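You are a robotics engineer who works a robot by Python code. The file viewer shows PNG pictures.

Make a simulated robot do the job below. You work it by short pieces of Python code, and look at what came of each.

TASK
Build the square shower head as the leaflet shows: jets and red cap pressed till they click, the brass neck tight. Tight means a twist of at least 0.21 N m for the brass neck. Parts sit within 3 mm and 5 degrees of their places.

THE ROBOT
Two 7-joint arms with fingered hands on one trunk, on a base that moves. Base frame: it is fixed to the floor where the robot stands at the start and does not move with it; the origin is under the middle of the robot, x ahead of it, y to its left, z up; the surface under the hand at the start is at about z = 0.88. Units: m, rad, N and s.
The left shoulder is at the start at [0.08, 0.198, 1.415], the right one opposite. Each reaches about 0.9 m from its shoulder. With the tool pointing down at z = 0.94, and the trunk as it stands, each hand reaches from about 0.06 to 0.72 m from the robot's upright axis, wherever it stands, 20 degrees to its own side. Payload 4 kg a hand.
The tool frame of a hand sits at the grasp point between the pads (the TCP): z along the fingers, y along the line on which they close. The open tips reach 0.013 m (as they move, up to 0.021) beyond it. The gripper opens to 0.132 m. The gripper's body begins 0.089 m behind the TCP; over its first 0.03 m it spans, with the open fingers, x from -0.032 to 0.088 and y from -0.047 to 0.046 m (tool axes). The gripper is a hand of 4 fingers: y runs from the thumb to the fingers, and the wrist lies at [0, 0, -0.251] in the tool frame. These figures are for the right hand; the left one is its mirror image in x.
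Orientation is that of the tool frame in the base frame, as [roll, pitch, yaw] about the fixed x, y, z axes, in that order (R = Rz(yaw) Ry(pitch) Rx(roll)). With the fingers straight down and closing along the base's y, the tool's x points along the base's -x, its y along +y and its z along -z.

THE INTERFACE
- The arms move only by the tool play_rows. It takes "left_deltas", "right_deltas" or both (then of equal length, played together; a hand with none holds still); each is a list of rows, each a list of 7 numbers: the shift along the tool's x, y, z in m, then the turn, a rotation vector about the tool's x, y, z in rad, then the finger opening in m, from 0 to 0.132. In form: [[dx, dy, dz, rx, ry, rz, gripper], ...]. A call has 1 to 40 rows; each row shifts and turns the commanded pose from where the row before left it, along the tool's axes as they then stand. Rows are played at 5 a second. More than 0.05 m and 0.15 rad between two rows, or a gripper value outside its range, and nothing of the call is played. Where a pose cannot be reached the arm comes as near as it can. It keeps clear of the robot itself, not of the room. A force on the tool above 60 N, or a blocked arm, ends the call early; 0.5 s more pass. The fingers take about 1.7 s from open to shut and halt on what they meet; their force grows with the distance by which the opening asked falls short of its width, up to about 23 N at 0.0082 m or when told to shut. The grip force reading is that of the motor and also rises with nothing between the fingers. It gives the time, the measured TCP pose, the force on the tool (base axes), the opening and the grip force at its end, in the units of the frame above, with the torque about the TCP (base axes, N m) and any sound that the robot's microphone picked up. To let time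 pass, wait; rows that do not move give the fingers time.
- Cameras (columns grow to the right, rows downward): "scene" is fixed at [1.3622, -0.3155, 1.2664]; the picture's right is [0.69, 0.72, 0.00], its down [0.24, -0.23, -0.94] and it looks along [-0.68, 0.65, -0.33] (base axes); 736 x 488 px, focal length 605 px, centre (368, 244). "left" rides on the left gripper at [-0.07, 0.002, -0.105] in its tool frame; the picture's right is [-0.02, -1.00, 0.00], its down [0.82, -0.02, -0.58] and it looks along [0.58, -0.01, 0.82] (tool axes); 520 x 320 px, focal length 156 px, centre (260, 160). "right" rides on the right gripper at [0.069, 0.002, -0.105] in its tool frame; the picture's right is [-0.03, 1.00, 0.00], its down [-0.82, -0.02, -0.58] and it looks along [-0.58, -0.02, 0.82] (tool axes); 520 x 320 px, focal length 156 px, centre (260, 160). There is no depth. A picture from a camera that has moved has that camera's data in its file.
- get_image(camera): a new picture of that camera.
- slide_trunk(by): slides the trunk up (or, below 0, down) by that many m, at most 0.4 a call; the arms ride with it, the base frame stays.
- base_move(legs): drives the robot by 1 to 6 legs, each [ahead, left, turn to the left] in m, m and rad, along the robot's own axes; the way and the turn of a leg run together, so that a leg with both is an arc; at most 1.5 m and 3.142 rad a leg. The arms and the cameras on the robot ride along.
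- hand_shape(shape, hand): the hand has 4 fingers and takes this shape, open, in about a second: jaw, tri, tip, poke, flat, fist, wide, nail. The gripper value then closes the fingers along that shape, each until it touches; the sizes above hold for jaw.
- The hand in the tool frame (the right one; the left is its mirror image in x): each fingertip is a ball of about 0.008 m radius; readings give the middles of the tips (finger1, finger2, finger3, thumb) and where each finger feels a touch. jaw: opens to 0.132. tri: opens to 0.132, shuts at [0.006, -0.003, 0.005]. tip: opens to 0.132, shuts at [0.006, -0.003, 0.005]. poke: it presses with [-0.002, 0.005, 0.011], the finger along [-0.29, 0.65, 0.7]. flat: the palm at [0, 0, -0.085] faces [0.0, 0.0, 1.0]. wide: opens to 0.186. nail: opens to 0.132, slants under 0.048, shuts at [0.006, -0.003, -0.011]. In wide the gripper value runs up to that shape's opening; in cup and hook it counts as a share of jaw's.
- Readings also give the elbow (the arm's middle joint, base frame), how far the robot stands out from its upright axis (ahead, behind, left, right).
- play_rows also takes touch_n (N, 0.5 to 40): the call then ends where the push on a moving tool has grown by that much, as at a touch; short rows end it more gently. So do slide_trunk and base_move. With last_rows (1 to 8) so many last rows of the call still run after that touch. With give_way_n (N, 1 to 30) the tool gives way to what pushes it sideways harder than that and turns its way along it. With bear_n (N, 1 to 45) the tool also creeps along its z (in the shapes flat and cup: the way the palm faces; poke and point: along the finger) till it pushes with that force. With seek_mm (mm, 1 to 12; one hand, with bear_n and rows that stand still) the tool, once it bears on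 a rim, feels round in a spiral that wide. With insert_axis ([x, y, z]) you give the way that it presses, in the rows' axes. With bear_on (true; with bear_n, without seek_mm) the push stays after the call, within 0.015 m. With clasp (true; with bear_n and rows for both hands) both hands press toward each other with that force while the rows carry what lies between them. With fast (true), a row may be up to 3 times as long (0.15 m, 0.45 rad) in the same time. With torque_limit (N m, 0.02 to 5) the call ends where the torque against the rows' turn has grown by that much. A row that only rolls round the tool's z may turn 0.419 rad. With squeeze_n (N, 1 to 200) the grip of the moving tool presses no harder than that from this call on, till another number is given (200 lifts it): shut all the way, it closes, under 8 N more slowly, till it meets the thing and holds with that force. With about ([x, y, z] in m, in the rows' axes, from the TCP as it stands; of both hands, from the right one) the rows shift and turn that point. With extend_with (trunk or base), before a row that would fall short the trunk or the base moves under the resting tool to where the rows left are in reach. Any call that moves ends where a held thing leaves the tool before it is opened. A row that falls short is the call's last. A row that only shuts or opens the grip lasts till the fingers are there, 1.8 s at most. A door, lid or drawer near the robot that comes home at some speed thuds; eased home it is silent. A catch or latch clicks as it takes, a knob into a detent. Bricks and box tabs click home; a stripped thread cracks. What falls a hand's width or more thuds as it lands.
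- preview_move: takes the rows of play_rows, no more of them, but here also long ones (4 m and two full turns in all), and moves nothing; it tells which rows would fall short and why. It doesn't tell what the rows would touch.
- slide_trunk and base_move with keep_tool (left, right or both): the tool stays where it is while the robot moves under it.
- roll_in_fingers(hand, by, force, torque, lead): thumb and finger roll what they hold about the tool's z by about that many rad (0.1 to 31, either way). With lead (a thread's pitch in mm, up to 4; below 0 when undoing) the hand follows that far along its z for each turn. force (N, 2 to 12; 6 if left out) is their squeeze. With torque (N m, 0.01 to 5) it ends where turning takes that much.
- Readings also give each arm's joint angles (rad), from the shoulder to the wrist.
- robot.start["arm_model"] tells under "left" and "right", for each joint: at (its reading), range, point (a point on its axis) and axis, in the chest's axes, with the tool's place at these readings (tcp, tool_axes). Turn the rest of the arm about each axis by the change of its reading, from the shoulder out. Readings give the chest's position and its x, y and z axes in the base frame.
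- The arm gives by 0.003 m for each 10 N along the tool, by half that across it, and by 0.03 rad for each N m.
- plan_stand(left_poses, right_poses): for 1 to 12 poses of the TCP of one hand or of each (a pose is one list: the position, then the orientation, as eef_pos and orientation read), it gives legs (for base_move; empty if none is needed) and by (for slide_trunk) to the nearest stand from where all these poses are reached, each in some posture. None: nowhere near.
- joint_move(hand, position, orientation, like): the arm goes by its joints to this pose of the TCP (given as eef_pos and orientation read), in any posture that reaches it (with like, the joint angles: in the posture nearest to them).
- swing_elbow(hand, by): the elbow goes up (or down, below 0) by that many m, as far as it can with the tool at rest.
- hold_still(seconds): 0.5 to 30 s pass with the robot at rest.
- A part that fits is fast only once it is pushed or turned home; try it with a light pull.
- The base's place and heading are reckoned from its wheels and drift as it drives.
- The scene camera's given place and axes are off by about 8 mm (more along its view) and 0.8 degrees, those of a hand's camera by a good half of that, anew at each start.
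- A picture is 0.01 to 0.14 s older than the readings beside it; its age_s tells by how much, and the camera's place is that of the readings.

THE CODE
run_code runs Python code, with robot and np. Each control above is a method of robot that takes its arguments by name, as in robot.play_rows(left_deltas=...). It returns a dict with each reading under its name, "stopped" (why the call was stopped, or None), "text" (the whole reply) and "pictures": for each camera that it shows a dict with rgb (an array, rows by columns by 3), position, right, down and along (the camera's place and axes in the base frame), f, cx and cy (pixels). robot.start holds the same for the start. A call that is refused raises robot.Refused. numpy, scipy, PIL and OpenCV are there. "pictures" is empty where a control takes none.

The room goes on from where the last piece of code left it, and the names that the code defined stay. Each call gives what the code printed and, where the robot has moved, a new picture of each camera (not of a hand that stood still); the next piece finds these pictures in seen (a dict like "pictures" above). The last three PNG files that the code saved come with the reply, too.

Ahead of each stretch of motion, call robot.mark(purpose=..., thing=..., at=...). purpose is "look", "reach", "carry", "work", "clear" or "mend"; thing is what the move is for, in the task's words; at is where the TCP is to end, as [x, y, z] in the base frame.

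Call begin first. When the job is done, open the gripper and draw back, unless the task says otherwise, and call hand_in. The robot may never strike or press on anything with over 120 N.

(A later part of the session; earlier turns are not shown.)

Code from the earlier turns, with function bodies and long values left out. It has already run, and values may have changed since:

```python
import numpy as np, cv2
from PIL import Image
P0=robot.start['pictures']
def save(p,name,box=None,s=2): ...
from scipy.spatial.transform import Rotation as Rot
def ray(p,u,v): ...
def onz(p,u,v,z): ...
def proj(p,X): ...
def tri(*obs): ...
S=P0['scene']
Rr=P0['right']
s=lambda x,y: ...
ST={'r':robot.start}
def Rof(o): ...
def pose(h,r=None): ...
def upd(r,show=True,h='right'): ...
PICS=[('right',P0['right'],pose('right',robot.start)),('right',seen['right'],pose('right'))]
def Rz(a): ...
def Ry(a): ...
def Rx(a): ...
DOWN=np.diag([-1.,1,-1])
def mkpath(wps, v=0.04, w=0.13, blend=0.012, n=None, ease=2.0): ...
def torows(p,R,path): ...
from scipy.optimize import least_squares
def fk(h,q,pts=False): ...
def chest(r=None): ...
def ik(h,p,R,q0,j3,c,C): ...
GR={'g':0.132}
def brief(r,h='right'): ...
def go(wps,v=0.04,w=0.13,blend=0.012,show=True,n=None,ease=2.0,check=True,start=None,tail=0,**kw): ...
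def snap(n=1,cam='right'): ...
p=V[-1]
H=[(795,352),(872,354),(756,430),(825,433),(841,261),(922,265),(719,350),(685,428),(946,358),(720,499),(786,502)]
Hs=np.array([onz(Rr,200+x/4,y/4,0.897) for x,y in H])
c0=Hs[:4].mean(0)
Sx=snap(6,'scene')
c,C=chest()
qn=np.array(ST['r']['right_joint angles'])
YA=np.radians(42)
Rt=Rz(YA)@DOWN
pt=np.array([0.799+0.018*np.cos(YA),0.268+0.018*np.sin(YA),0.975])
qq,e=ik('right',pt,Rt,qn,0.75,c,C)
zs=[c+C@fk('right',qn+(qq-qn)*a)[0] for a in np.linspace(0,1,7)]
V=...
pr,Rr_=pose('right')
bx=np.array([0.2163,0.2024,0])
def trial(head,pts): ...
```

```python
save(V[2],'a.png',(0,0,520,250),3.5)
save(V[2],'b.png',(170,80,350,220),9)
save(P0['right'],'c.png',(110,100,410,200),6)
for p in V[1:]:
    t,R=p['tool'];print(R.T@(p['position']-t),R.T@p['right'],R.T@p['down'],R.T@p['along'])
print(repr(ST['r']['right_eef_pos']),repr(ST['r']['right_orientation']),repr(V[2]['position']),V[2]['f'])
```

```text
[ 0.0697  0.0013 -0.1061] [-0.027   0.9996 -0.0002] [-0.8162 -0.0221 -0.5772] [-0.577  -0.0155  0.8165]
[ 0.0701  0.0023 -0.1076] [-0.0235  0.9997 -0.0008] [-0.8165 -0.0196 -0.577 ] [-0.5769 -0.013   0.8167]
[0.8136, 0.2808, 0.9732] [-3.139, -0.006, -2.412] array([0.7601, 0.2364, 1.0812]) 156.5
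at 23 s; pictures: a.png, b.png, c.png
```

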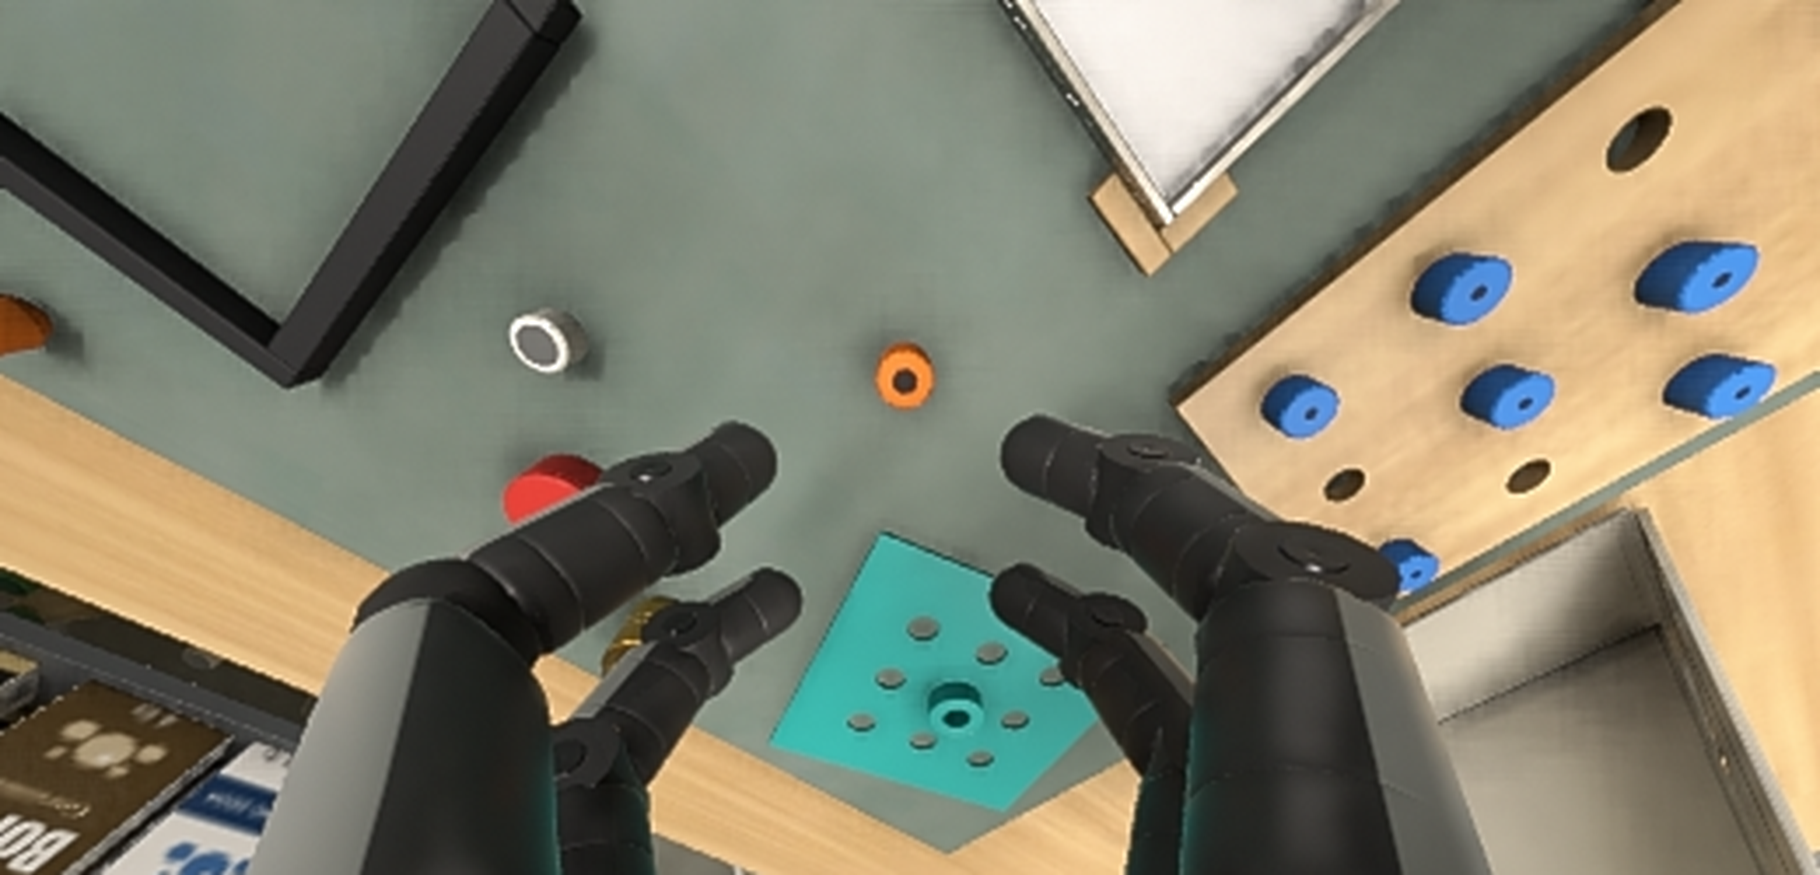

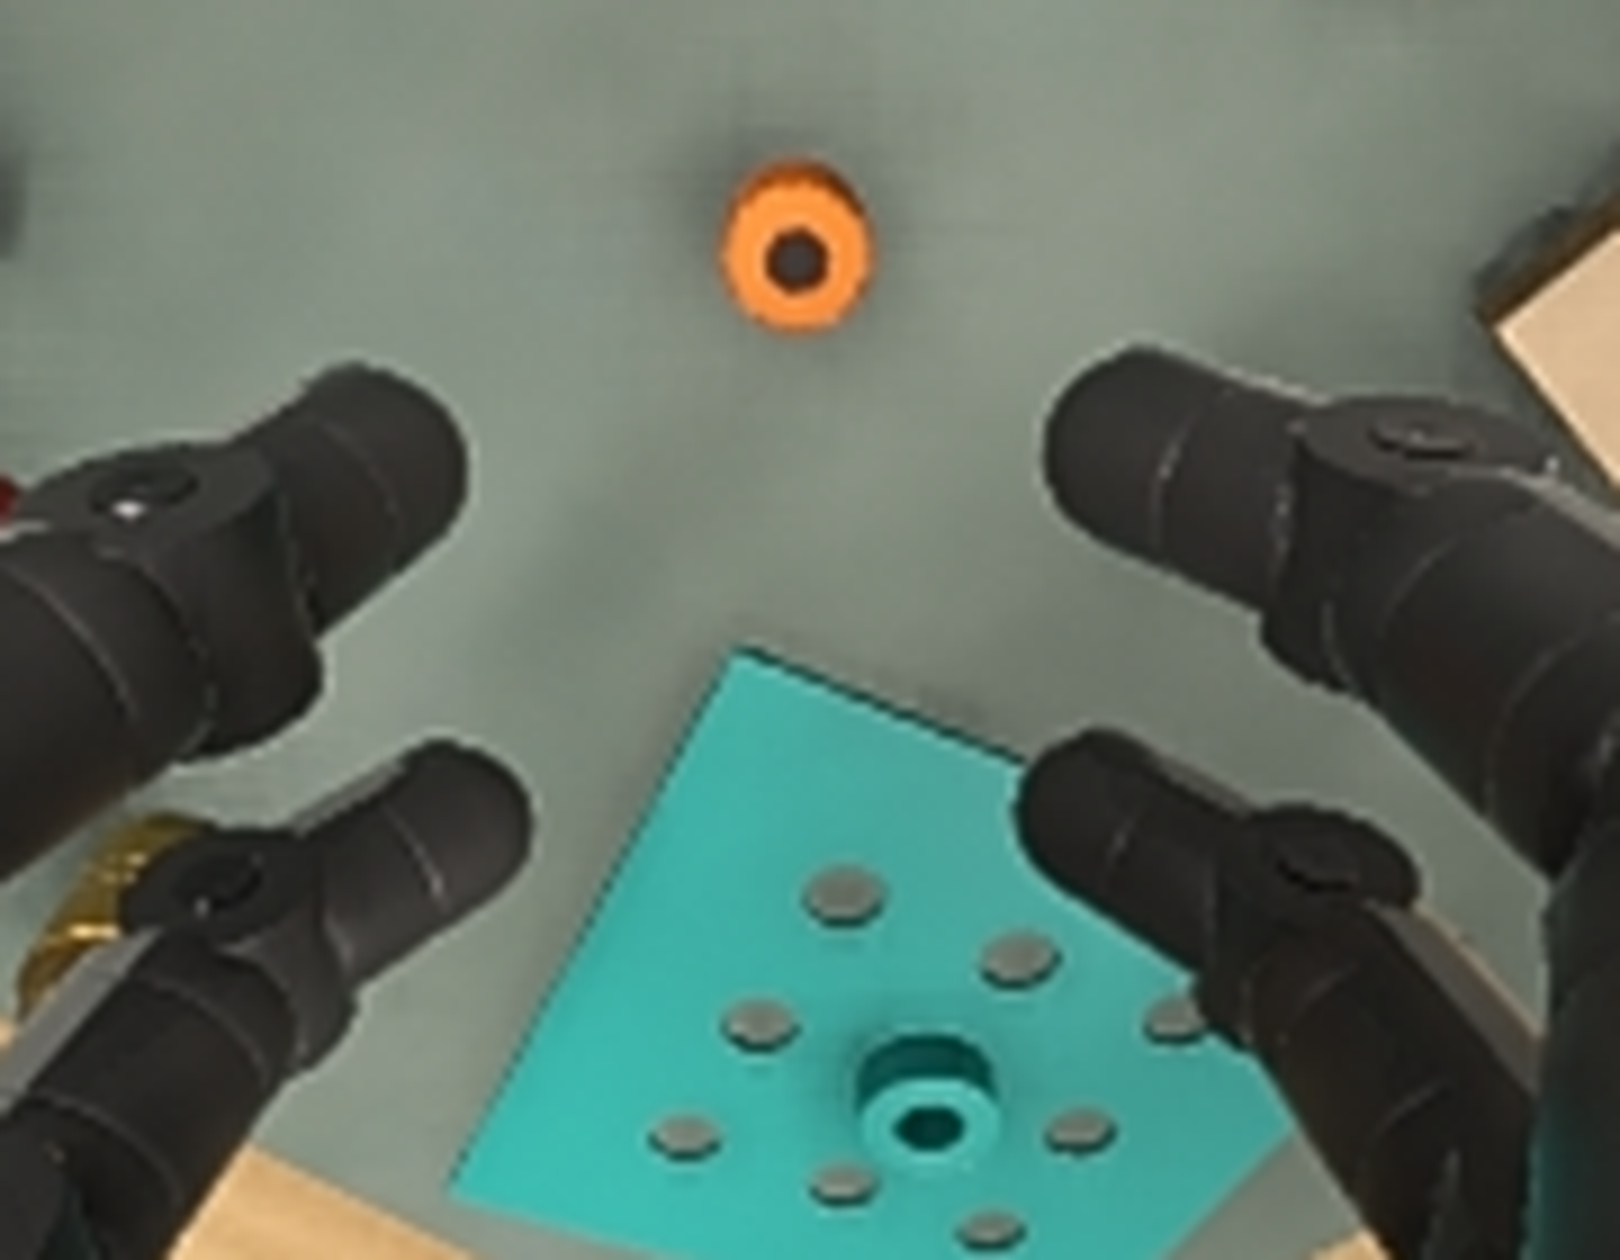

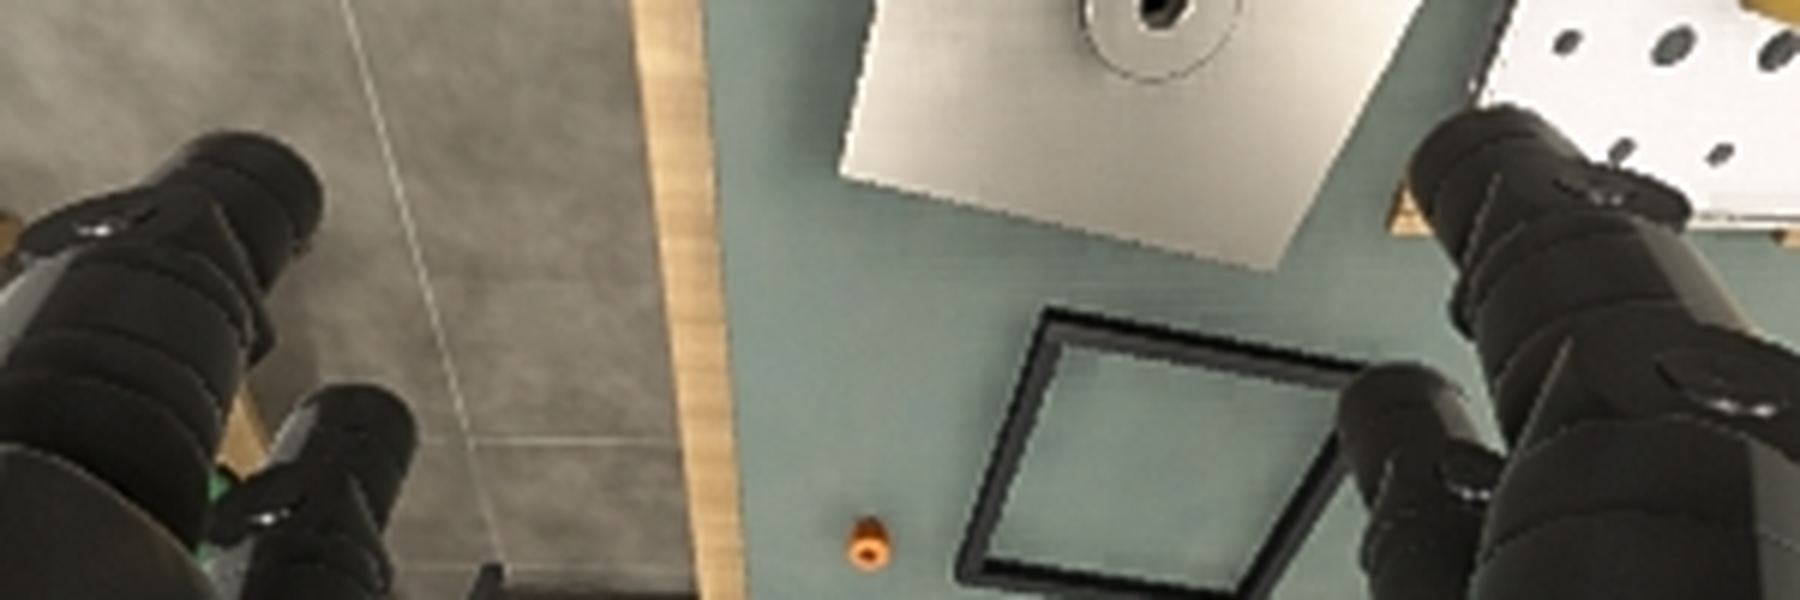

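```python
print([robot.get_image(camera='right')['pictures']['right']['position'] for _ in range(2)])
j=onz(V[2],904/3.5,380/3.5,0.911);print(j)
robot.mark(purpose='reach',thing='orange jet',at=[j[0]+0.018*np.cos(YA),j[1]+0.018*np.sin(YA),0.91])
go([([j[0]+0.018*np.cos(YA),j[1]+0.018*np.sin(YA),0.936],Rz(YA)@DOWN,0.03)],v=0.02)
V.append(snap(3));p=V[-1]
t,R=p['tool'];print(R.T@(p['position']-t),R.T@p['right'],R.T@p['down'],R.T@p['along'])
save(V[-1],'a.png',(0,0,520,250),3.5)
```

```text
[array([0.7601, 0.2364, 1.0812]), array([0.7601, 0.2364, 1.0812])]
[0.8004 0.2679 0.911 ]
t 24.3 stopped: None
right_eef_pos: [0.8119, 0.28, 0.9369]
right_orientation: [-3.139, 0.002, -2.409]
right_contact_force: [-0.8, 0.2, 0.3]
right_moment: [0.0, -0.01, -0.01]
right_finger_gap: 0.029
right_grip_force: 0.0
right_fingertips: [[0.0181, 0.0221, 0.0049], [-0.018, 0.0216, 0.0047], [-0.0174, -0.0222, 0.0044], [0.018, -0.0231, 0.0047]]
right_joint angles: [-0.058, 0.686, -0.367, 1.527, 2.279, 2.332, 0.445]
right joints allow a turn about the tool's z of: [2.443, -3.316]
chest position: [0.2162, 0.2037, 1.4194]
[ 0.0702  0.0022 -0.1052] [-0.0233  0.9997  0.0001] [-0.816  -0.0189 -0.5778] [-0.5776 -0.0134  0.8162]
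at 24 s; pictures: scene, right, a.png
```

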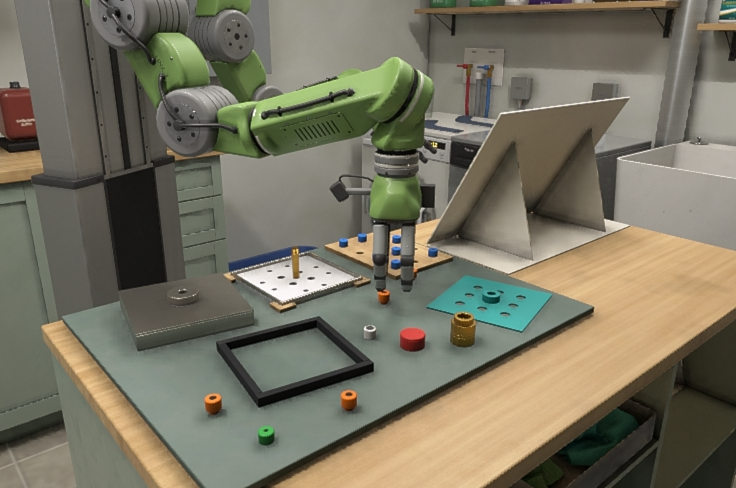

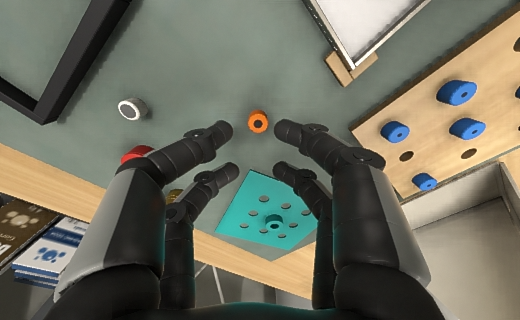

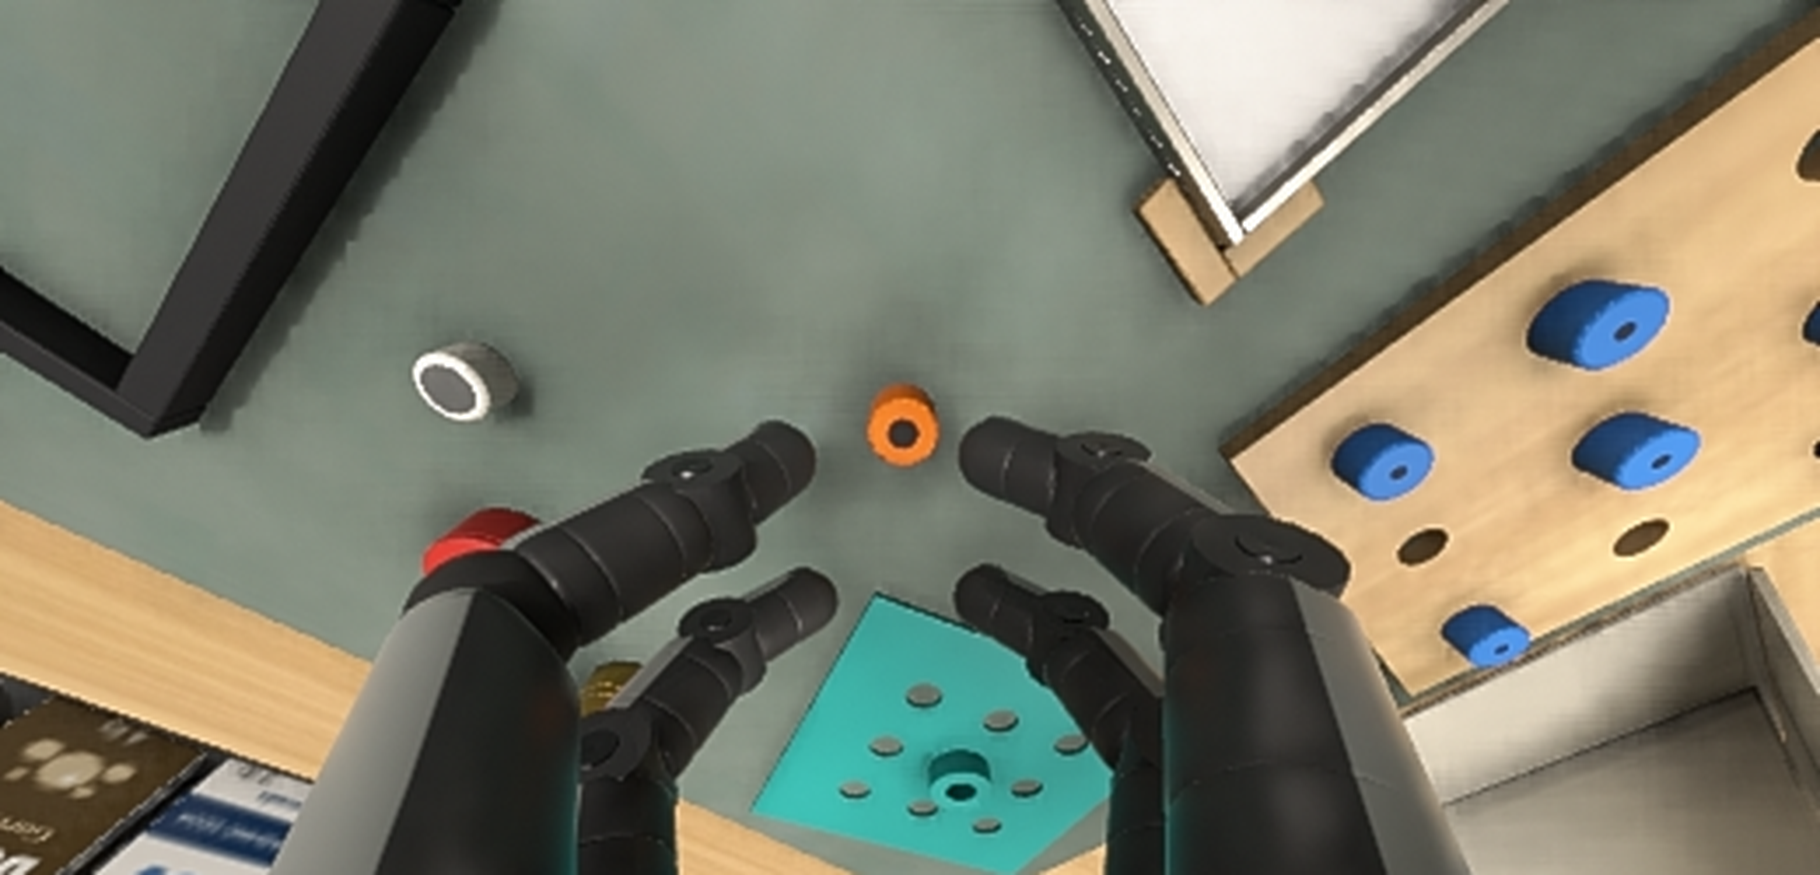

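```python
from scipy import ndimage as ndi
def blob(p,u,v,r,ch=None,dark=True,k=6):
    im=p['rgb'].astype(np.float32);g=im.mean(2) if ch is None else (im[...,ch] if isinstance(ch,int) else im@np.array(ch,np.float32))
    if not dark: g=-g
    n=int(np.ceil(r*1.8+1.5));xs=(np.arange(-n*k,n*k+1))/k
    X,Y=np.meshgrid(u+xs-0.5,v+xs-0.5);W=ndi.map_coordinates(g,[Y,X],order=3,mode='nearest')
    D=np.hypot(X-u+0.5,Y-v+0.5)
    lo=np.percentile(W[D<r*0.7+0.3],30);hi=np.percentile(W[(D>r+0.5)&(D<r*1.5+1.5)],70)
    m=W<(lo+hi)/2;lab,_=ndi.label(m);ids=lab[D<r*0.7+0.5];ids=ids[ids>0]
    if len(ids)==0: return np.array([u,v,0])
    mm=ndi.binary_fill_holes(lab==np.bincount(ids).argmax())
    return np.array([X[mm].mean()+0.5,Y[mm].mean()+0.5,np.sqrt(mm.sum()/np.pi)/k])
VW={'s':S,'r0':P0['right'],'r1':PICS[1][1],'v1':V[1],'v2':V[2],'v3':V[3]}
OBS=[]
def ob(vw,name,u,v,r=None,ch=None,sg=None):
    if r:
        b=blob(VW[vw],u,v,r,ch)
        if np.hypot(b[0]-u,b[1]-v)>1.2: print('far',vw,name,u,v,b)
        u,v=b[:2]
    OBS.append((vw,name,u,v,sg or (0.2 if r else 0.5)))
for n,x,y,r,ch in [('or3',815,397,3,0),('or4',1087,312,3.5,0),('b7',1156,179,2.3,2),('b8',1430,198,2.3,2),('th1',1261,185,7,0),('tc',1033,259,0,0),('h1,-.5',613,50,5.5,None),('h1,.5',731,58,5.5,None),('te2',1190,418,0,0)]: ob('v1',n,x/3,y/3,r,ch)
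for n,x,y,r,ch in [('or3',904,380,3.3,0),('wh',539,341,5.5,None),('b7',1311,413,1.7,2),('b8',1416,574,1.3,2),('b6',1479,292,2.2,2),('b5',1525,403,1.8,2),('b4',1742,392,2,2),('th1',1344,484,5,0),('th2',1528,476,5,0),('tc',1177,406,0,0),('te1',882,533,0,0),('te4',770,744,0,0),('hub',956,718,2.8,1),('t1',922,628,3.5,(-1,1,0)),('t2',990,653,3.5,(-1,1,0)),('t3',890,678,3.3,(-1,1,0)),('t4',861,721,3,(-1,1,0)),('t5',1015,719,3,(-1,1,0))]: ob('v2',n,x/3.5,y/3.5,r,ch)
for n,x,y,r,ch in [('or3',902,432,4,0),('wh',451,385,7,None),('b7',1398,472,2.2,2),('b8',1501,649,1.5,2),('b6',1625,330,3,2),('b5',1661,460,2.3,2),('th1',1422,546,5.5,0),('th2',1641,538,6,0),('tc',1229,457,0,0),('te1',876,594,0,0),('te4',750,811,0,0),('hub',959,791,2.8,1),('t1',923,695,3.7,(-1,1,0)),('t2',1001,720,3.7,(-1,1,0)),('t3',885,745,3.3,(-1,1,0)),('t4',854,789,3,(-1,1,0)),('t5',1026,787,3,(-1,1,0))]: ob('v3',n,x/3.5,y/3.5,r,ch)
for n,x,y in [('h-.5,-.5',795,352),('h-.5,.5',872,354),('h.5,-.5',756,430),('h-1,-.5',841,261),('h-1,.5',922,265),('h-.5,-1',719,350),('h.5,-1',685,428),('h-.5,1',946,358),('h1,-.5',720,499),('h1,.5',786,502)]: ob('r0',n,200+x/4,y/4,3.3 if '1' not in n else 2.2)
for n,x,y,r,ch in [('or4',967,625,0,0),('th1',1089,554,3,0),('th2',1253,472,3.3,0),('tc',931,587,0,0),('te2',1008,679,0,0),('or1',219,768,0,0),('or2',369,853,0,0),('gr',240,833,0,0),('cov',416,402,3.7,None)]: ob('r0',n,200+x/4,y/4,r,ch)
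for n,x,y,r,ch in [('or3',321.3,62,2.3,0),('or4',394.5,33.5,2.6,0),('wh',265,103.8,3.3,None),('te2',417,73,0,0),('te1',332,96.5,0,0)]: ob('r1',n,x,y,r,ch)
VW['s']=Sx
for n,x,y,r,ch in [('h-.5,-.5',463,365,2.5,None),('h.5,-.5',546,410,2.5,None),('h.5,.5',673,373,2.5,None),('h-1,-.5',382,321,1.7,None),('h-1,.5',505,288,1.7,None),('h-.5,-1',331,403,1.7,None),('h.5,-1',415,450,1.7,None),('h1,-.5',635,458,1.7,None),('h1,.5',763,418,1.7,None),('h.5,1',794,336,1.7,None),('h-.5,1',707,293,1.7,None),('or3',1184,470,1.7,0),('or4',1378,312,0,0),('wh',1085,720,2.8,None),('th1',1396,256,2.3,0),('th2',1393,166,2.3,0),('tc',1266,362,0,0),('te1',1479,576,0,0),('b7',1266,250,0,0),('b6',1135,200,0,0),('b8',1527,170,0,0)]: ob('s',n,215+x/7,225+y/7,r,ch)
for n,x,y in [('or1',459,594),('or2',866,583),('gr',618,692),('cov',369,274),('te2',1219,226),('te4',1385,392),('hub',1294,281)]: ob('s',n,60+x/3,200+y/3)
def corr(p,dt,dr):
    C=np.array([p['right'],p['down'],p['along']]).T;U,_,Vt=np.linalg.svd(C);C=U@Vt
    C2=C@Rot.from_rotvec(dr).as_matrix();q=dict(p);q.update(position=np.array(p['position'])+C@dt,right=C2[:,0],down=C2[:,1],along=C2[:,2]);return q
def wcorr(p,dt,dr):
    Q=Rot.from_rotvec(dr).as_matrix();q=dict(p);q.update(position=p['position']+dt,right=Q@p['right'],down=Q@p['down'],along=Q@p['along']);return q
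def holepos(n,pl):
    a=np.array([float(x) for x in n[1:].split(',')]);a=np.sign(a)*np.where(abs(a)>0.7,pl[5],pl[4])
    return pl[:3]+Rz(pl[3])@np.r_[a,0]
ish=lambda n:n[0]=='h' and ',' in n
def BA(verbose=True,sp=0.0005,sr=0.0015):
    names=sorted({o[1] for o in OBS if not ish(o[1])});names=[n for n in names if sum(o[1]==n for o in OBS)>1]
    vs=list(VW);X0=[tri(*[(VW[o[0]],o[2],o[3]) for o in OBS if o[1]==n])[0] for n in names]
    x0=np.r_[np.zeros(6),0.645,0.222,0.897,-0.06,0.0172,0.0517,np.zeros(6*len(vs)),np.ravel(X0)]
    def un(x):
        cams={}
        for i,k in enumerate(vs):
            d=x[12+6*i:18+6*i];cams[k]=wcorr(VW[k] if k=='s' else corr(VW[k],x[:3],x[3:6]),d[:3],d[3:])
        return cams,dict(zip(names,x[12+6*len(vs):].reshape(-1,3))),x[6:12]
    def f(x):
        cams,X,pl=un(x);res=[]
        for k,n,u,v,sg in OBS:
            if ish(n): res+=list((proj(cams[k],holepos(n,pl))-[u,v])/sg)
            elif n in X: res+=list((proj(cams[k],X[n])-[u,v])/sg)
        res+=list(x[:3]/0.004)+list(x[3:6]/0.008)
        for i,k in enumerate(vs):
            w=[.012]*3+[.02]*3 if k=='s' else [.015,.015,sp,sr,sr,.02] if k[0]=='r' else [sp]*3+[sr]*3
            res+=list(x[12+6*i:18+6*i]/w)
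        for grp in (['b4','b5','b6','b7','b8'],['or1','or2','or3','or4'],['th1','th2','tc'],['t1','t2','t3','t4','t5'],['te1','te2','te4']):
            z=np.array([X[n][2] for n in grp if n in X]);res+=list((z-z.mean())/0.0002)
        return np.array(res)
    s_=least_squares(f,x0,loss='soft_l1',x_scale=0.001,max_nfev=40);x=s_.x;cams,X,pl=un(x)
    sd=np.sqrt(np.diag(np.linalg.pinv(s_.jac.T@s_.jac)))
    if verbose:
        print('cost',s_.cost,len(s_.fun),len(x));print('mount',x[:6],sd[:6]);print('plate',pl,sd[6:12])
        for i,k in enumerate(vs): print(k,x[12+6*i:18+6*i])
        print({n:list(np.round(v,4).tolist()) for n,v in X.items()})
    return x[:6],cams,X,pl
MT,CAMS,XF,PL=BA()
```

```text
far v2 wh 154.0 97.42857142857143 [153.5398  98.728    5.6065]
far v3 wh 128.85714285714286 110.0 [128.1073 111.2593   6.845 ]
far r0 h1,-.5 380.0 124.75 [379.2132 128.1209   3.9905]
cost 38.43337108712598 251 117
mount [0.0011 0.0028 0.0031 0.0073 0.0052 0.0087] [0.0012 0.0032 0.0043 0.0028 0.0053 0.0075]
plate [ 0.6455  0.2283  0.9041 -0.0577  0.017   0.0511] [0.0014 0.0015 0.0054 0.0091 0.0001 0.0003]
s [ 0.0002  0.0114  0.0063  0.0027 -0.0038 -0.0013]
r0 [ 0.0016  0.007   0.0002 -0.0002 -0.0006  0.0127]
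r1 [-0.0006  0.0054  0.0001  0.0003  0.0001  0.0098]
v1 [ 0.0001 -0.0001 -0.0001 -0.     -0.0001  0.0012]
v2 [-0.0001 -0.0001 -0.0007 -0.0005  0.0004 -0.0005]
v3 [-0.      0.0002  0.0003  0.0001  0.0003 -0.0008]
{'b5': [0.6838, 0.4174, 0.9182], 'b6': [0.6812, 0.3734, 0.9182], 'b7': [0.727, 0.3708, 0.9182], 'b8': [0.7322, 0.4587, 0.9182], 'cov': [0.6375, 0.041, 0.9347], 'gr': [0.9411, -0.0342, 0.9086], 'hub': [0.9037, 0.3889, 0.9121], 'or1': [0.8669, -0.0478, 0.9159], 'or2': [0.9581, 0.058, 0.916], 'or3': [0.7995, 0.2706, 0.9161], 'or4': [0.7671, 0.3659, 0.9159], 't1': [0.8789, 0.3473, 0.9009], 't2': [0.8706, 0.3803, 0.9009], 't3': [0.9119, 0.3559, 0.9009], 't4': [0.9448, 0.3643, 0.9009], 't5': [0.8952, 0.4216, 0.9009], 'tc': [0.7512, 0.3452, 0.9057], 'te1': [0.8527, 0.3035, 0.9005], 'te2': [0.8182, 0.4392, 0.9005], 'te4': [0.9885, 0.3381, 0.9006], 'th1': [0.7295, 0.4149, 0.9058], 'th2': [0.6861, 0.4615, 0.9058], 'wh': [0.861, 0.183, 0.9125]}
at 24 s; pictures: none, as the robot has not moved
```

```python
S3=snap(8,'scene')
def zoom(p,box,k,marks=(),name='a.png',lines=()):
    im=np.array(Image.fromarray(p['rgb']).crop(box).resize((int((box[2]-box[0])*k),int((box[3]-box[1])*k)),Image.BICUBIC))
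    for m in marks:
        x,y=(m[0]-box[0])*k,(m[1]-box[1])*k
        cv2.drawMarker(im,(int(x),int(y)),(255,0,255),cv2.MARKER_CROSS,9,1)
        if len(m)>2: cv2.circle(im,(int(x),int(y)),int(m[2]*k),(255,255,0),1,cv2.LINE_AA)
    for L_ in lines: cv2.polylines(im,[np.round((np.array(L_)-box[:2])*k*16).astype(np.int32)],False,(255,255,0),1,cv2.LINE_AA,4)
    Image.fromarray(im).save(name)
MN=np.array([0.0698,0.0018,-0.1058]);CN=np.array([[-0.025,0.9997,-0.0005],[-0.8163,-0.0205,-0.5773],[-0.5771,-0.0145,0.8165]]).T
U,_,Vt=np.linalg.svd(CN);CN=U@Vt
def toolof(p):
    C=np.array([p['right'],p['down'],p['along']]).T;U,_,Vt=np.linalg.svd(C);R=U@Vt@CN.T
    return p['position']-R@MN,R
t,R=toolof(V[3]);print(t,V[3]['tool'][0])
T=t+V[3]['tips']@R.T;cs=CAMS['s']
mk=[(*proj(cs,x),604.6*0.008/((x-cs['position'])@cs['along'])) for x in T]+[proj(cs,XF['or3'])]
zoom(S3,(355,250,435,315),16,mk,'a.png')
c3=CAMS['v3'];mk=[(*proj(c3,x),156.5*0.008/((x-c3['position'])@c3['along'])) for x in T]
zoom(V[3],(195,100,315,190),11,mk,'b.png')
```

```text
[0.8113 0.2801 0.9364] [0.8119 0.28   0.9369]
at 24 s; pictures: a.png, b.png
```

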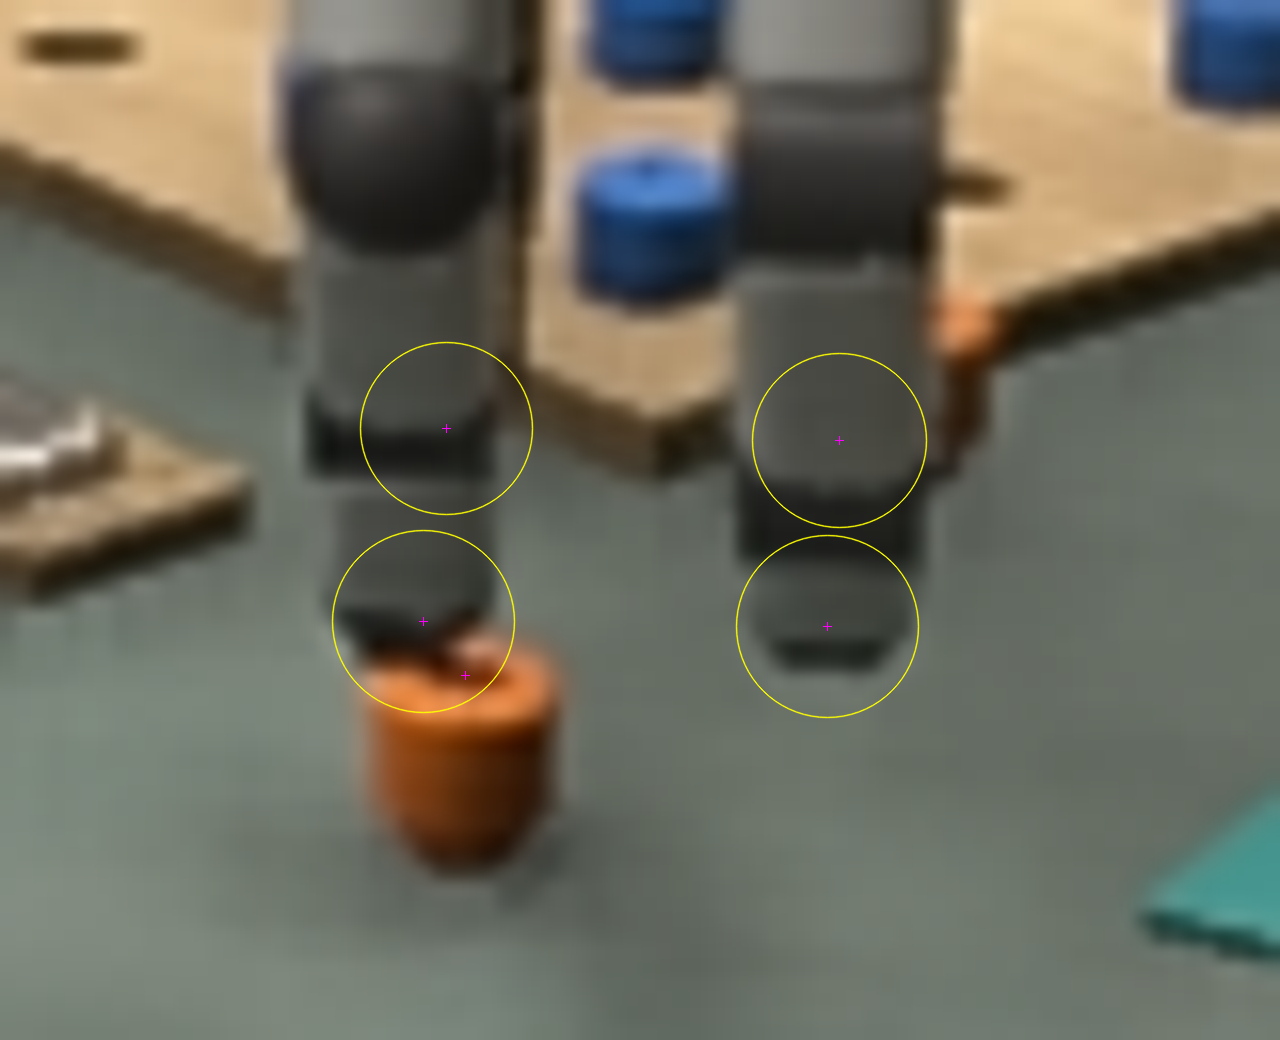

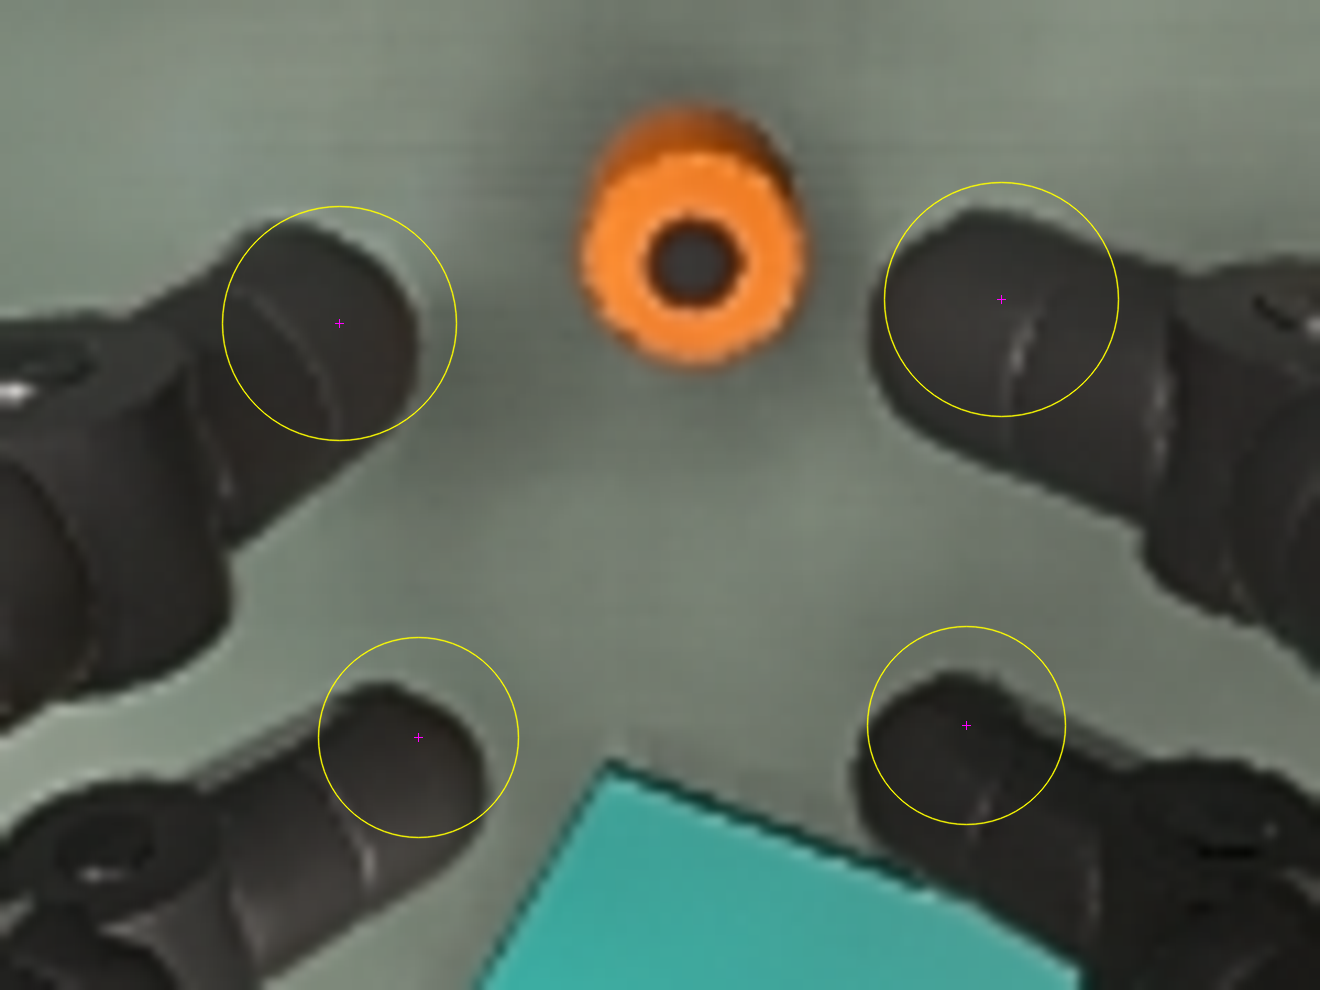

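```python
# fingertip observations in the hand camera: (tool point of inner pad edge, u, v, sigma)
TIPO=[]
def tipobs(tips,uvs,sg):
    for (x,sy),t_,uv in zip([(1,1),(-1,1),(-1,-1),(1,-1)],tips,uvs): TIPO.append((0.018*x,sy,abs(t_)-0.008,uv,sg))
tipobs([.0222,.0222,.0222,.0229],[(195+x/11,100+y/11) for x,y in [(868,330),(853,770),(485,780),(417,345)]],0.6)
tipobs([.0303,.0303,.0303,.0313],[(170+x/9,80+y/9) for x,y in [(1043,448),(1017,810),(533,820),(467,465)]],0.6)
tipobs([.074,.074,.074,.0745],[(110+x/6,100+y/6) for x,y in [(1408,170),(1338,425),(415,432),(322,198)]],1.2)
SCO=[('v3',np.array([0.018,-0.0229,0.005]),355+412/16,250+577/16),('v3',np.array([-0.018,-0.0222,0.005]),355+830/16,250+579/16)]
def BA(verbose=True,sp=0.0005,sr=0.0015):
    names=sorted({o[1] for o in OBS if not ish(o[1])});names=[n for n in names if sum(o[1]==n for o in OBS)>1]
    vs=list(VW);X0=[tri(*[(VW[o[0]],o[2],o[3]) for o in OBS if o[1]==n])[0] for n in names]
    x0=np.r_[np.zeros(6),0.645,0.228,0.9,-0.06,0.017,0.051,np.zeros(6*len(vs)),np.ravel(X0),0,0.004]
    tc=dict(position=MN,right=CN[:,0],down=CN[:,1],along=CN[:,2],f=156.5,cx=260.,cy=160.)
    def un(x):
        cams={}
        for i,k in enumerate(vs):
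            d=x[12+6*i:18+6*i];cams[k]=wcorr(VW[k] if k=='s' else corr(VW[k],x[:3],x[3:6]),d[:3],d[3:])
        return cams,dict(zip(names,x[12+6*len(vs):-2].reshape(-1,3))),x[6:12]
    def f(x):
        cams,X,pl=un(x);res=[]
        for k,n,u,v,sg in OBS:
            if ish(n): res+=list((proj(cams[k],holepos(n,pl))-[u,v])/sg)
            elif n in X: res+=list((proj(cams[k],X[n])-[u,v])/sg)
        res+=list(x[:3]/0.004)+list(x[3:6]/0.008)
        for i,k in enumerate(vs):
            w=[.012]*3+[.02]*3 if k=='s' else [.015,.015,sp,sr,sr,.02] if k[0]=='r' else [sp]*3+[sr]*3
            res+=list(x[12+6*i:18+6*i]/w)
        for grp in (['b1','b2','b3','b4','b5','b6','b7','b8'],['or1','or2','or3','or4'],['th1','th2','tc'],['t1','t2','t3','t4','t5'],['te1','te2','te4']):
            z=np.array([X[n][2] for n in grp if n in X]);res+=list((z-z.mean())/0.0002)
        tcc=corr(tc,x[:3],x[3:6])
        for tx,sy,hy,uv,sg in TIPO: res+=list((proj(tcc,[tx,sy*(hy+x[-2]),x[-1]])-uv)/sg)
        res+=[x[-2]/0.001,(x[-1]-0.005)/0.002]
        for k,tp,u,v in SCO:
            t,R=toolof(VW[k]);res+=list((proj(cams['s'],t+R@tp)-[u,v])/[0.4,1.2])
        return np.array(res)
    s_=least_squares(f,x0,loss='soft_l1',x_scale=0.001,max_nfev=40);x=s_.x;cams,X,pl=un(x)
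    sd=np.sqrt(np.diag(np.linalg.pinv(s_.jac.T@s_.jac)))
    if verbose:
        print('cost',s_.cost,len(s_.fun),len(x));print('mount',x[:6],sd[:6],'tip',x[-2:]);print('plate',pl,sd[6:12])
        for i,k in enumerate(vs): print(k,x[12+6*i:18+6*i])
        print({n:list(np.round(v,4).tolist()) for n,v in X.items()})
    return x[:6],cams,X,pl
OBS=[o for o in OBS if not(o[0]=='r0' and o[1]=='h1,-.5')]
MT,CAMS,XF,PL=BA()
t,R=toolof(V[3]);print('jet in tool',R.T@(XF['or3']-t))
```

```text
cost 29.420251368261063 279 119
mount [0.0028 0.0007 0.007  0.0086 0.0063 0.007 ] [0.0004 0.0009 0.0012 0.0028 0.0034 0.0041] tip [0.0002 0.0042]
plate [ 0.6449  0.2296  0.8993 -0.0557  0.017   0.0511] [0.001  0.0009 0.0013 0.0054 0.0001 0.0003]
s [ 0.0013  0.0128  0.002   0.0031 -0.004   0.0001]
r0 [ 0.0011  0.0057  0.0003  0.0001 -0.0009  0.0127]
r1 [-0.0011  0.0051  0.0001  0.0004  0.0001  0.0092]
v1 [-0.0006 -0.0002 -0.0002 -0.0003  0.0007  0.0011]
v2 [ 0.0002 -0.0001 -0.0007 -0.0004 -0.0001 -0.001 ]
v3 [ 0.0003  0.0001  0.0002  0.0002 -0.     -0.0014]
{'b5': [0.6828, 0.4191, 0.9135], 'b6': [0.6803, 0.3751, 0.9135], 'b7': [0.7262, 0.3725, 0.9136], 'b8': [0.7312, 0.4605, 0.9135], 'cov': [0.6373, 0.0419, 0.9299], 'gr': [0.9413, -0.0329, 0.9038], 'hub': [0.9031, 0.3909, 0.9073], 'or1': [0.8672, -0.0467, 0.9112], 'or2': [0.9582, 0.0595, 0.9112], 'or3': [0.7989, 0.2723, 0.9113], 'or4': [0.7664, 0.3677, 0.9112], 't1': [0.8785, 0.3493, 0.8959], 't2': [0.8701, 0.3825, 0.8959], 't3': [0.9115, 0.358, 0.8959], 't4': [0.9446, 0.3664, 0.8959], 't5': [0.8947, 0.4239, 0.8959], 'tc': [0.7504, 0.3469, 0.9009], 'te1': [0.8522, 0.3053, 0.8957], 'te2': [0.8173, 0.4411, 0.8957], 'te4': [0.9882, 0.3402, 0.8958], 'th1': [0.7286, 0.4167, 0.9011], 'th2': [0.685, 0.4634, 0.901], 'wh': [0.8607, 0.1846, 0.9077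]}
jet in tool [0.0145 0.0026 0.0251]
at 24 s; pictures: none, as the robot has not moved
```

```python
def shot(n=2):
    p=snap(n);q=corr(p,MT[:3],MT[3:]);q['raw']=p;q['T']=toolof(p);return q
def now():
    p=robot.get_image(camera='right')['pictures']['right'];return toolof(p)
t,R=toolof(V[3])
tgt=t+R@np.array([-0.0034,0.0029,0.0241])
go([(t+R@np.array([-0.0034,0.0029,0.008]),R),(tgt,R)],v=0.008,blend=0.002,start=(t,R),touch_n=4)
p=shot(3);V.append(p['raw']);t,R=p['T'];print('tool',t,'want',tgt)
b=blob(p,*proj(p,XF['or3']),4.5,0);print(b,proj(p,XF['or3']));print('jet in tool',R.T@(onz(p,*b[:2],0.9112)-t))
S4=snap(6,'scene');zoom(S4,(355,260,435,315),14,[],'a.png');zoom(p,(195,100,315,190),9,[b],'b.png')
```

```text
t 25.9 stopped: None
right_eef_pos: [0.8131, 0.2846, 0.9135]
right_orientation: [-3.139, 0.002, -2.409]
right_contact_force: [0.9, -0.1, -0.2]
right_moment: [0.01, -0.02, -0.01]
right_finger_gap: 0.0292
right_grip_force: 0.1
right_fingertips: [[0.0182, 0.0234, 0.0048], [-0.0185, 0.023, 0.0046], [-0.0175, -0.0231, 0.0048], [0.018, -0.0231, 0.0047]]
right_joint angles: [-0.065, 0.686, -0.37, 1.452, 2.363, 2.203, 0.536]
right joints allow a turn about the tool's z of: [2.443, -3.491]
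chest position: [0.2162, 0.2037, 1.4194]
tool [0.812  0.2832 0.9122] want [0.812  0.2845 0.9123]
[254.6705 132.077    5.0393] [255.065  134.2657]
jet in tool [0.0186 0.0005 0.001 ]
at 26 s; pictures: scene, right, a.png, b.png
```

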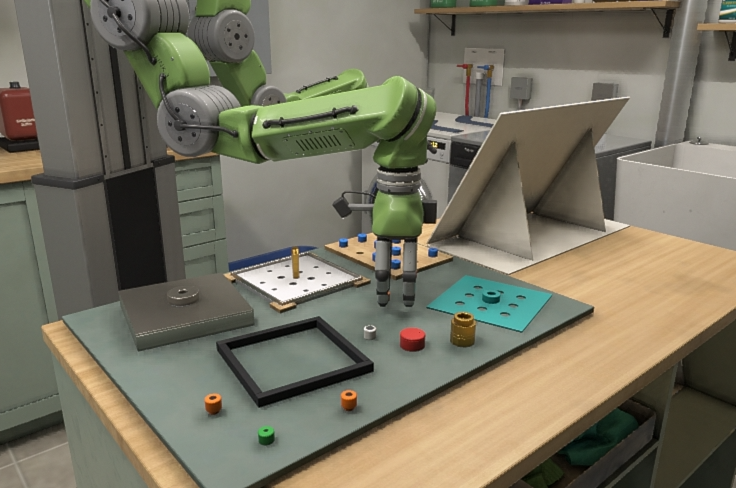

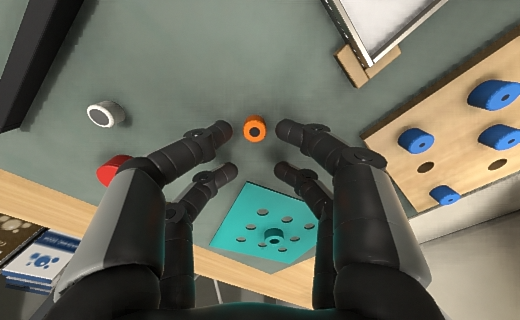

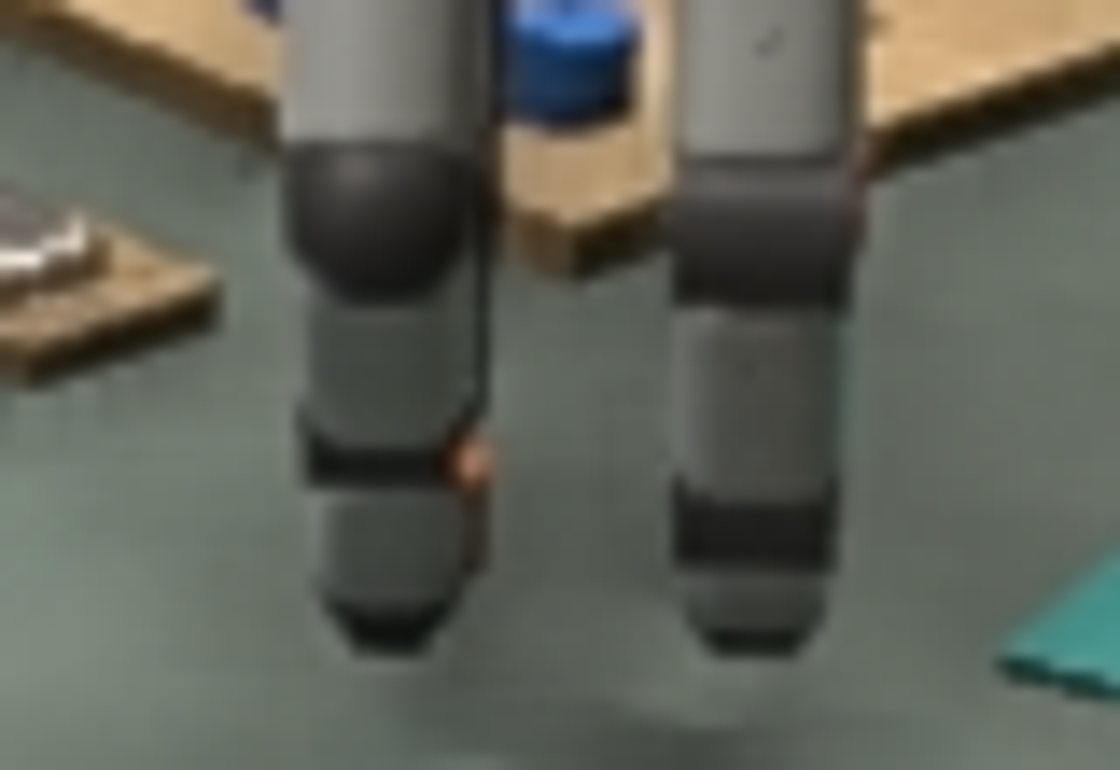

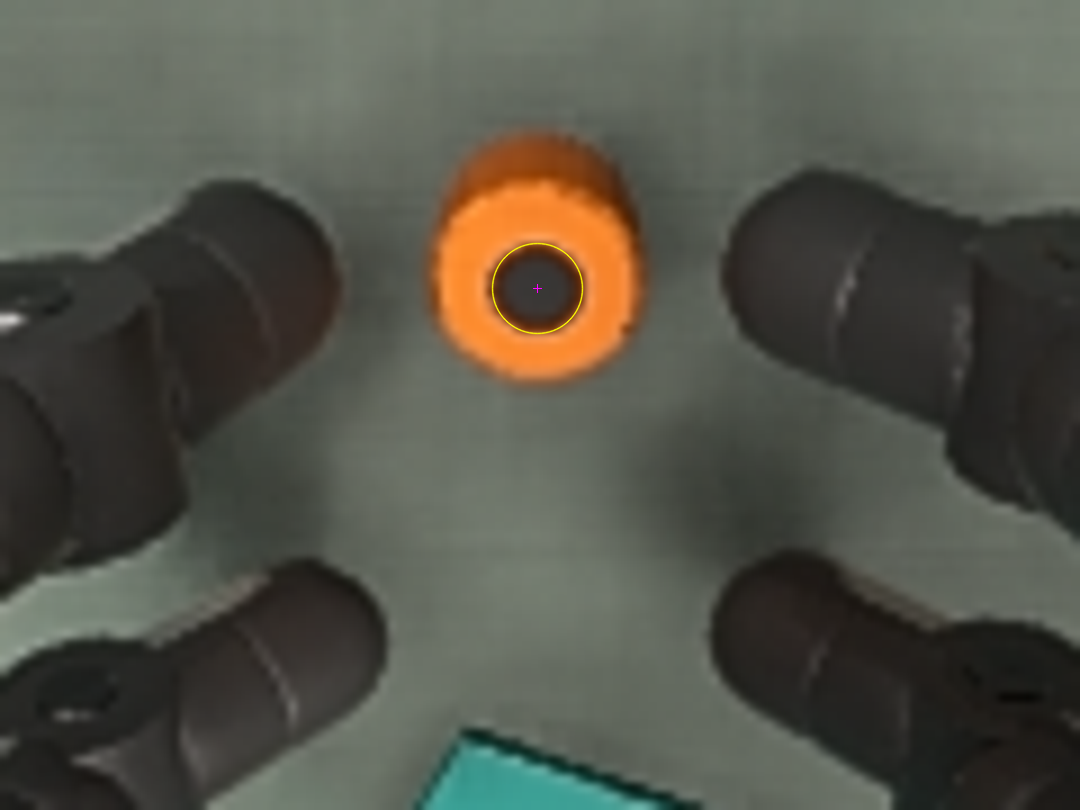

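```python
def grip(g,show=True,**kw):
    r=robot.play_rows(right_deltas=[[0,0,0,0,0,0,g]],**kw);upd(r,False);GR['g']=g
    if show: brief(r)
    return r
grip(0.007)
p=shot(3);b=blob(p,254.6,132,4.8,0);print(b)
zoom(p,(195,100,315,190),9,[b],'b.png')
```

```text
t 27.1 stopped: None
right_eef_pos: [0.8134, 0.2846, 0.9139]
right_orientation: [-3.137, 0.002, -2.409]
right_contact_force: [0.4, -0.8, 0.3]
right_mean force: [-0.09, -0.03, 0.37]
right_moment: [-0.03, -0.02, 0.0]
right_finger_gap: 0.0134
right_grip_force: 20.6
right_fingertips: [[0.0182, 0.0125, 0.0046], [-0.0183, 0.0051, 0.0016], [-0.018, -0.0047, 0.002], [0.0181, -0.015, 0.0044]]
right_touch: [[0.0191, 0.0072, 0.004], -, -, [0.0179, -0.0109, 0.0063]]
right_joint angles: [-0.065, 0.686, -0.368, 1.452, 2.361, 2.203, 0.536]
right joints allow a turn about the tool's z of: [2.443, -3.491]
chest position: [0.2162, 0.2037, 1.4194]
[251.698  131.9355   5.041 ]
at 27 s; pictures: scene, right, b.png
```

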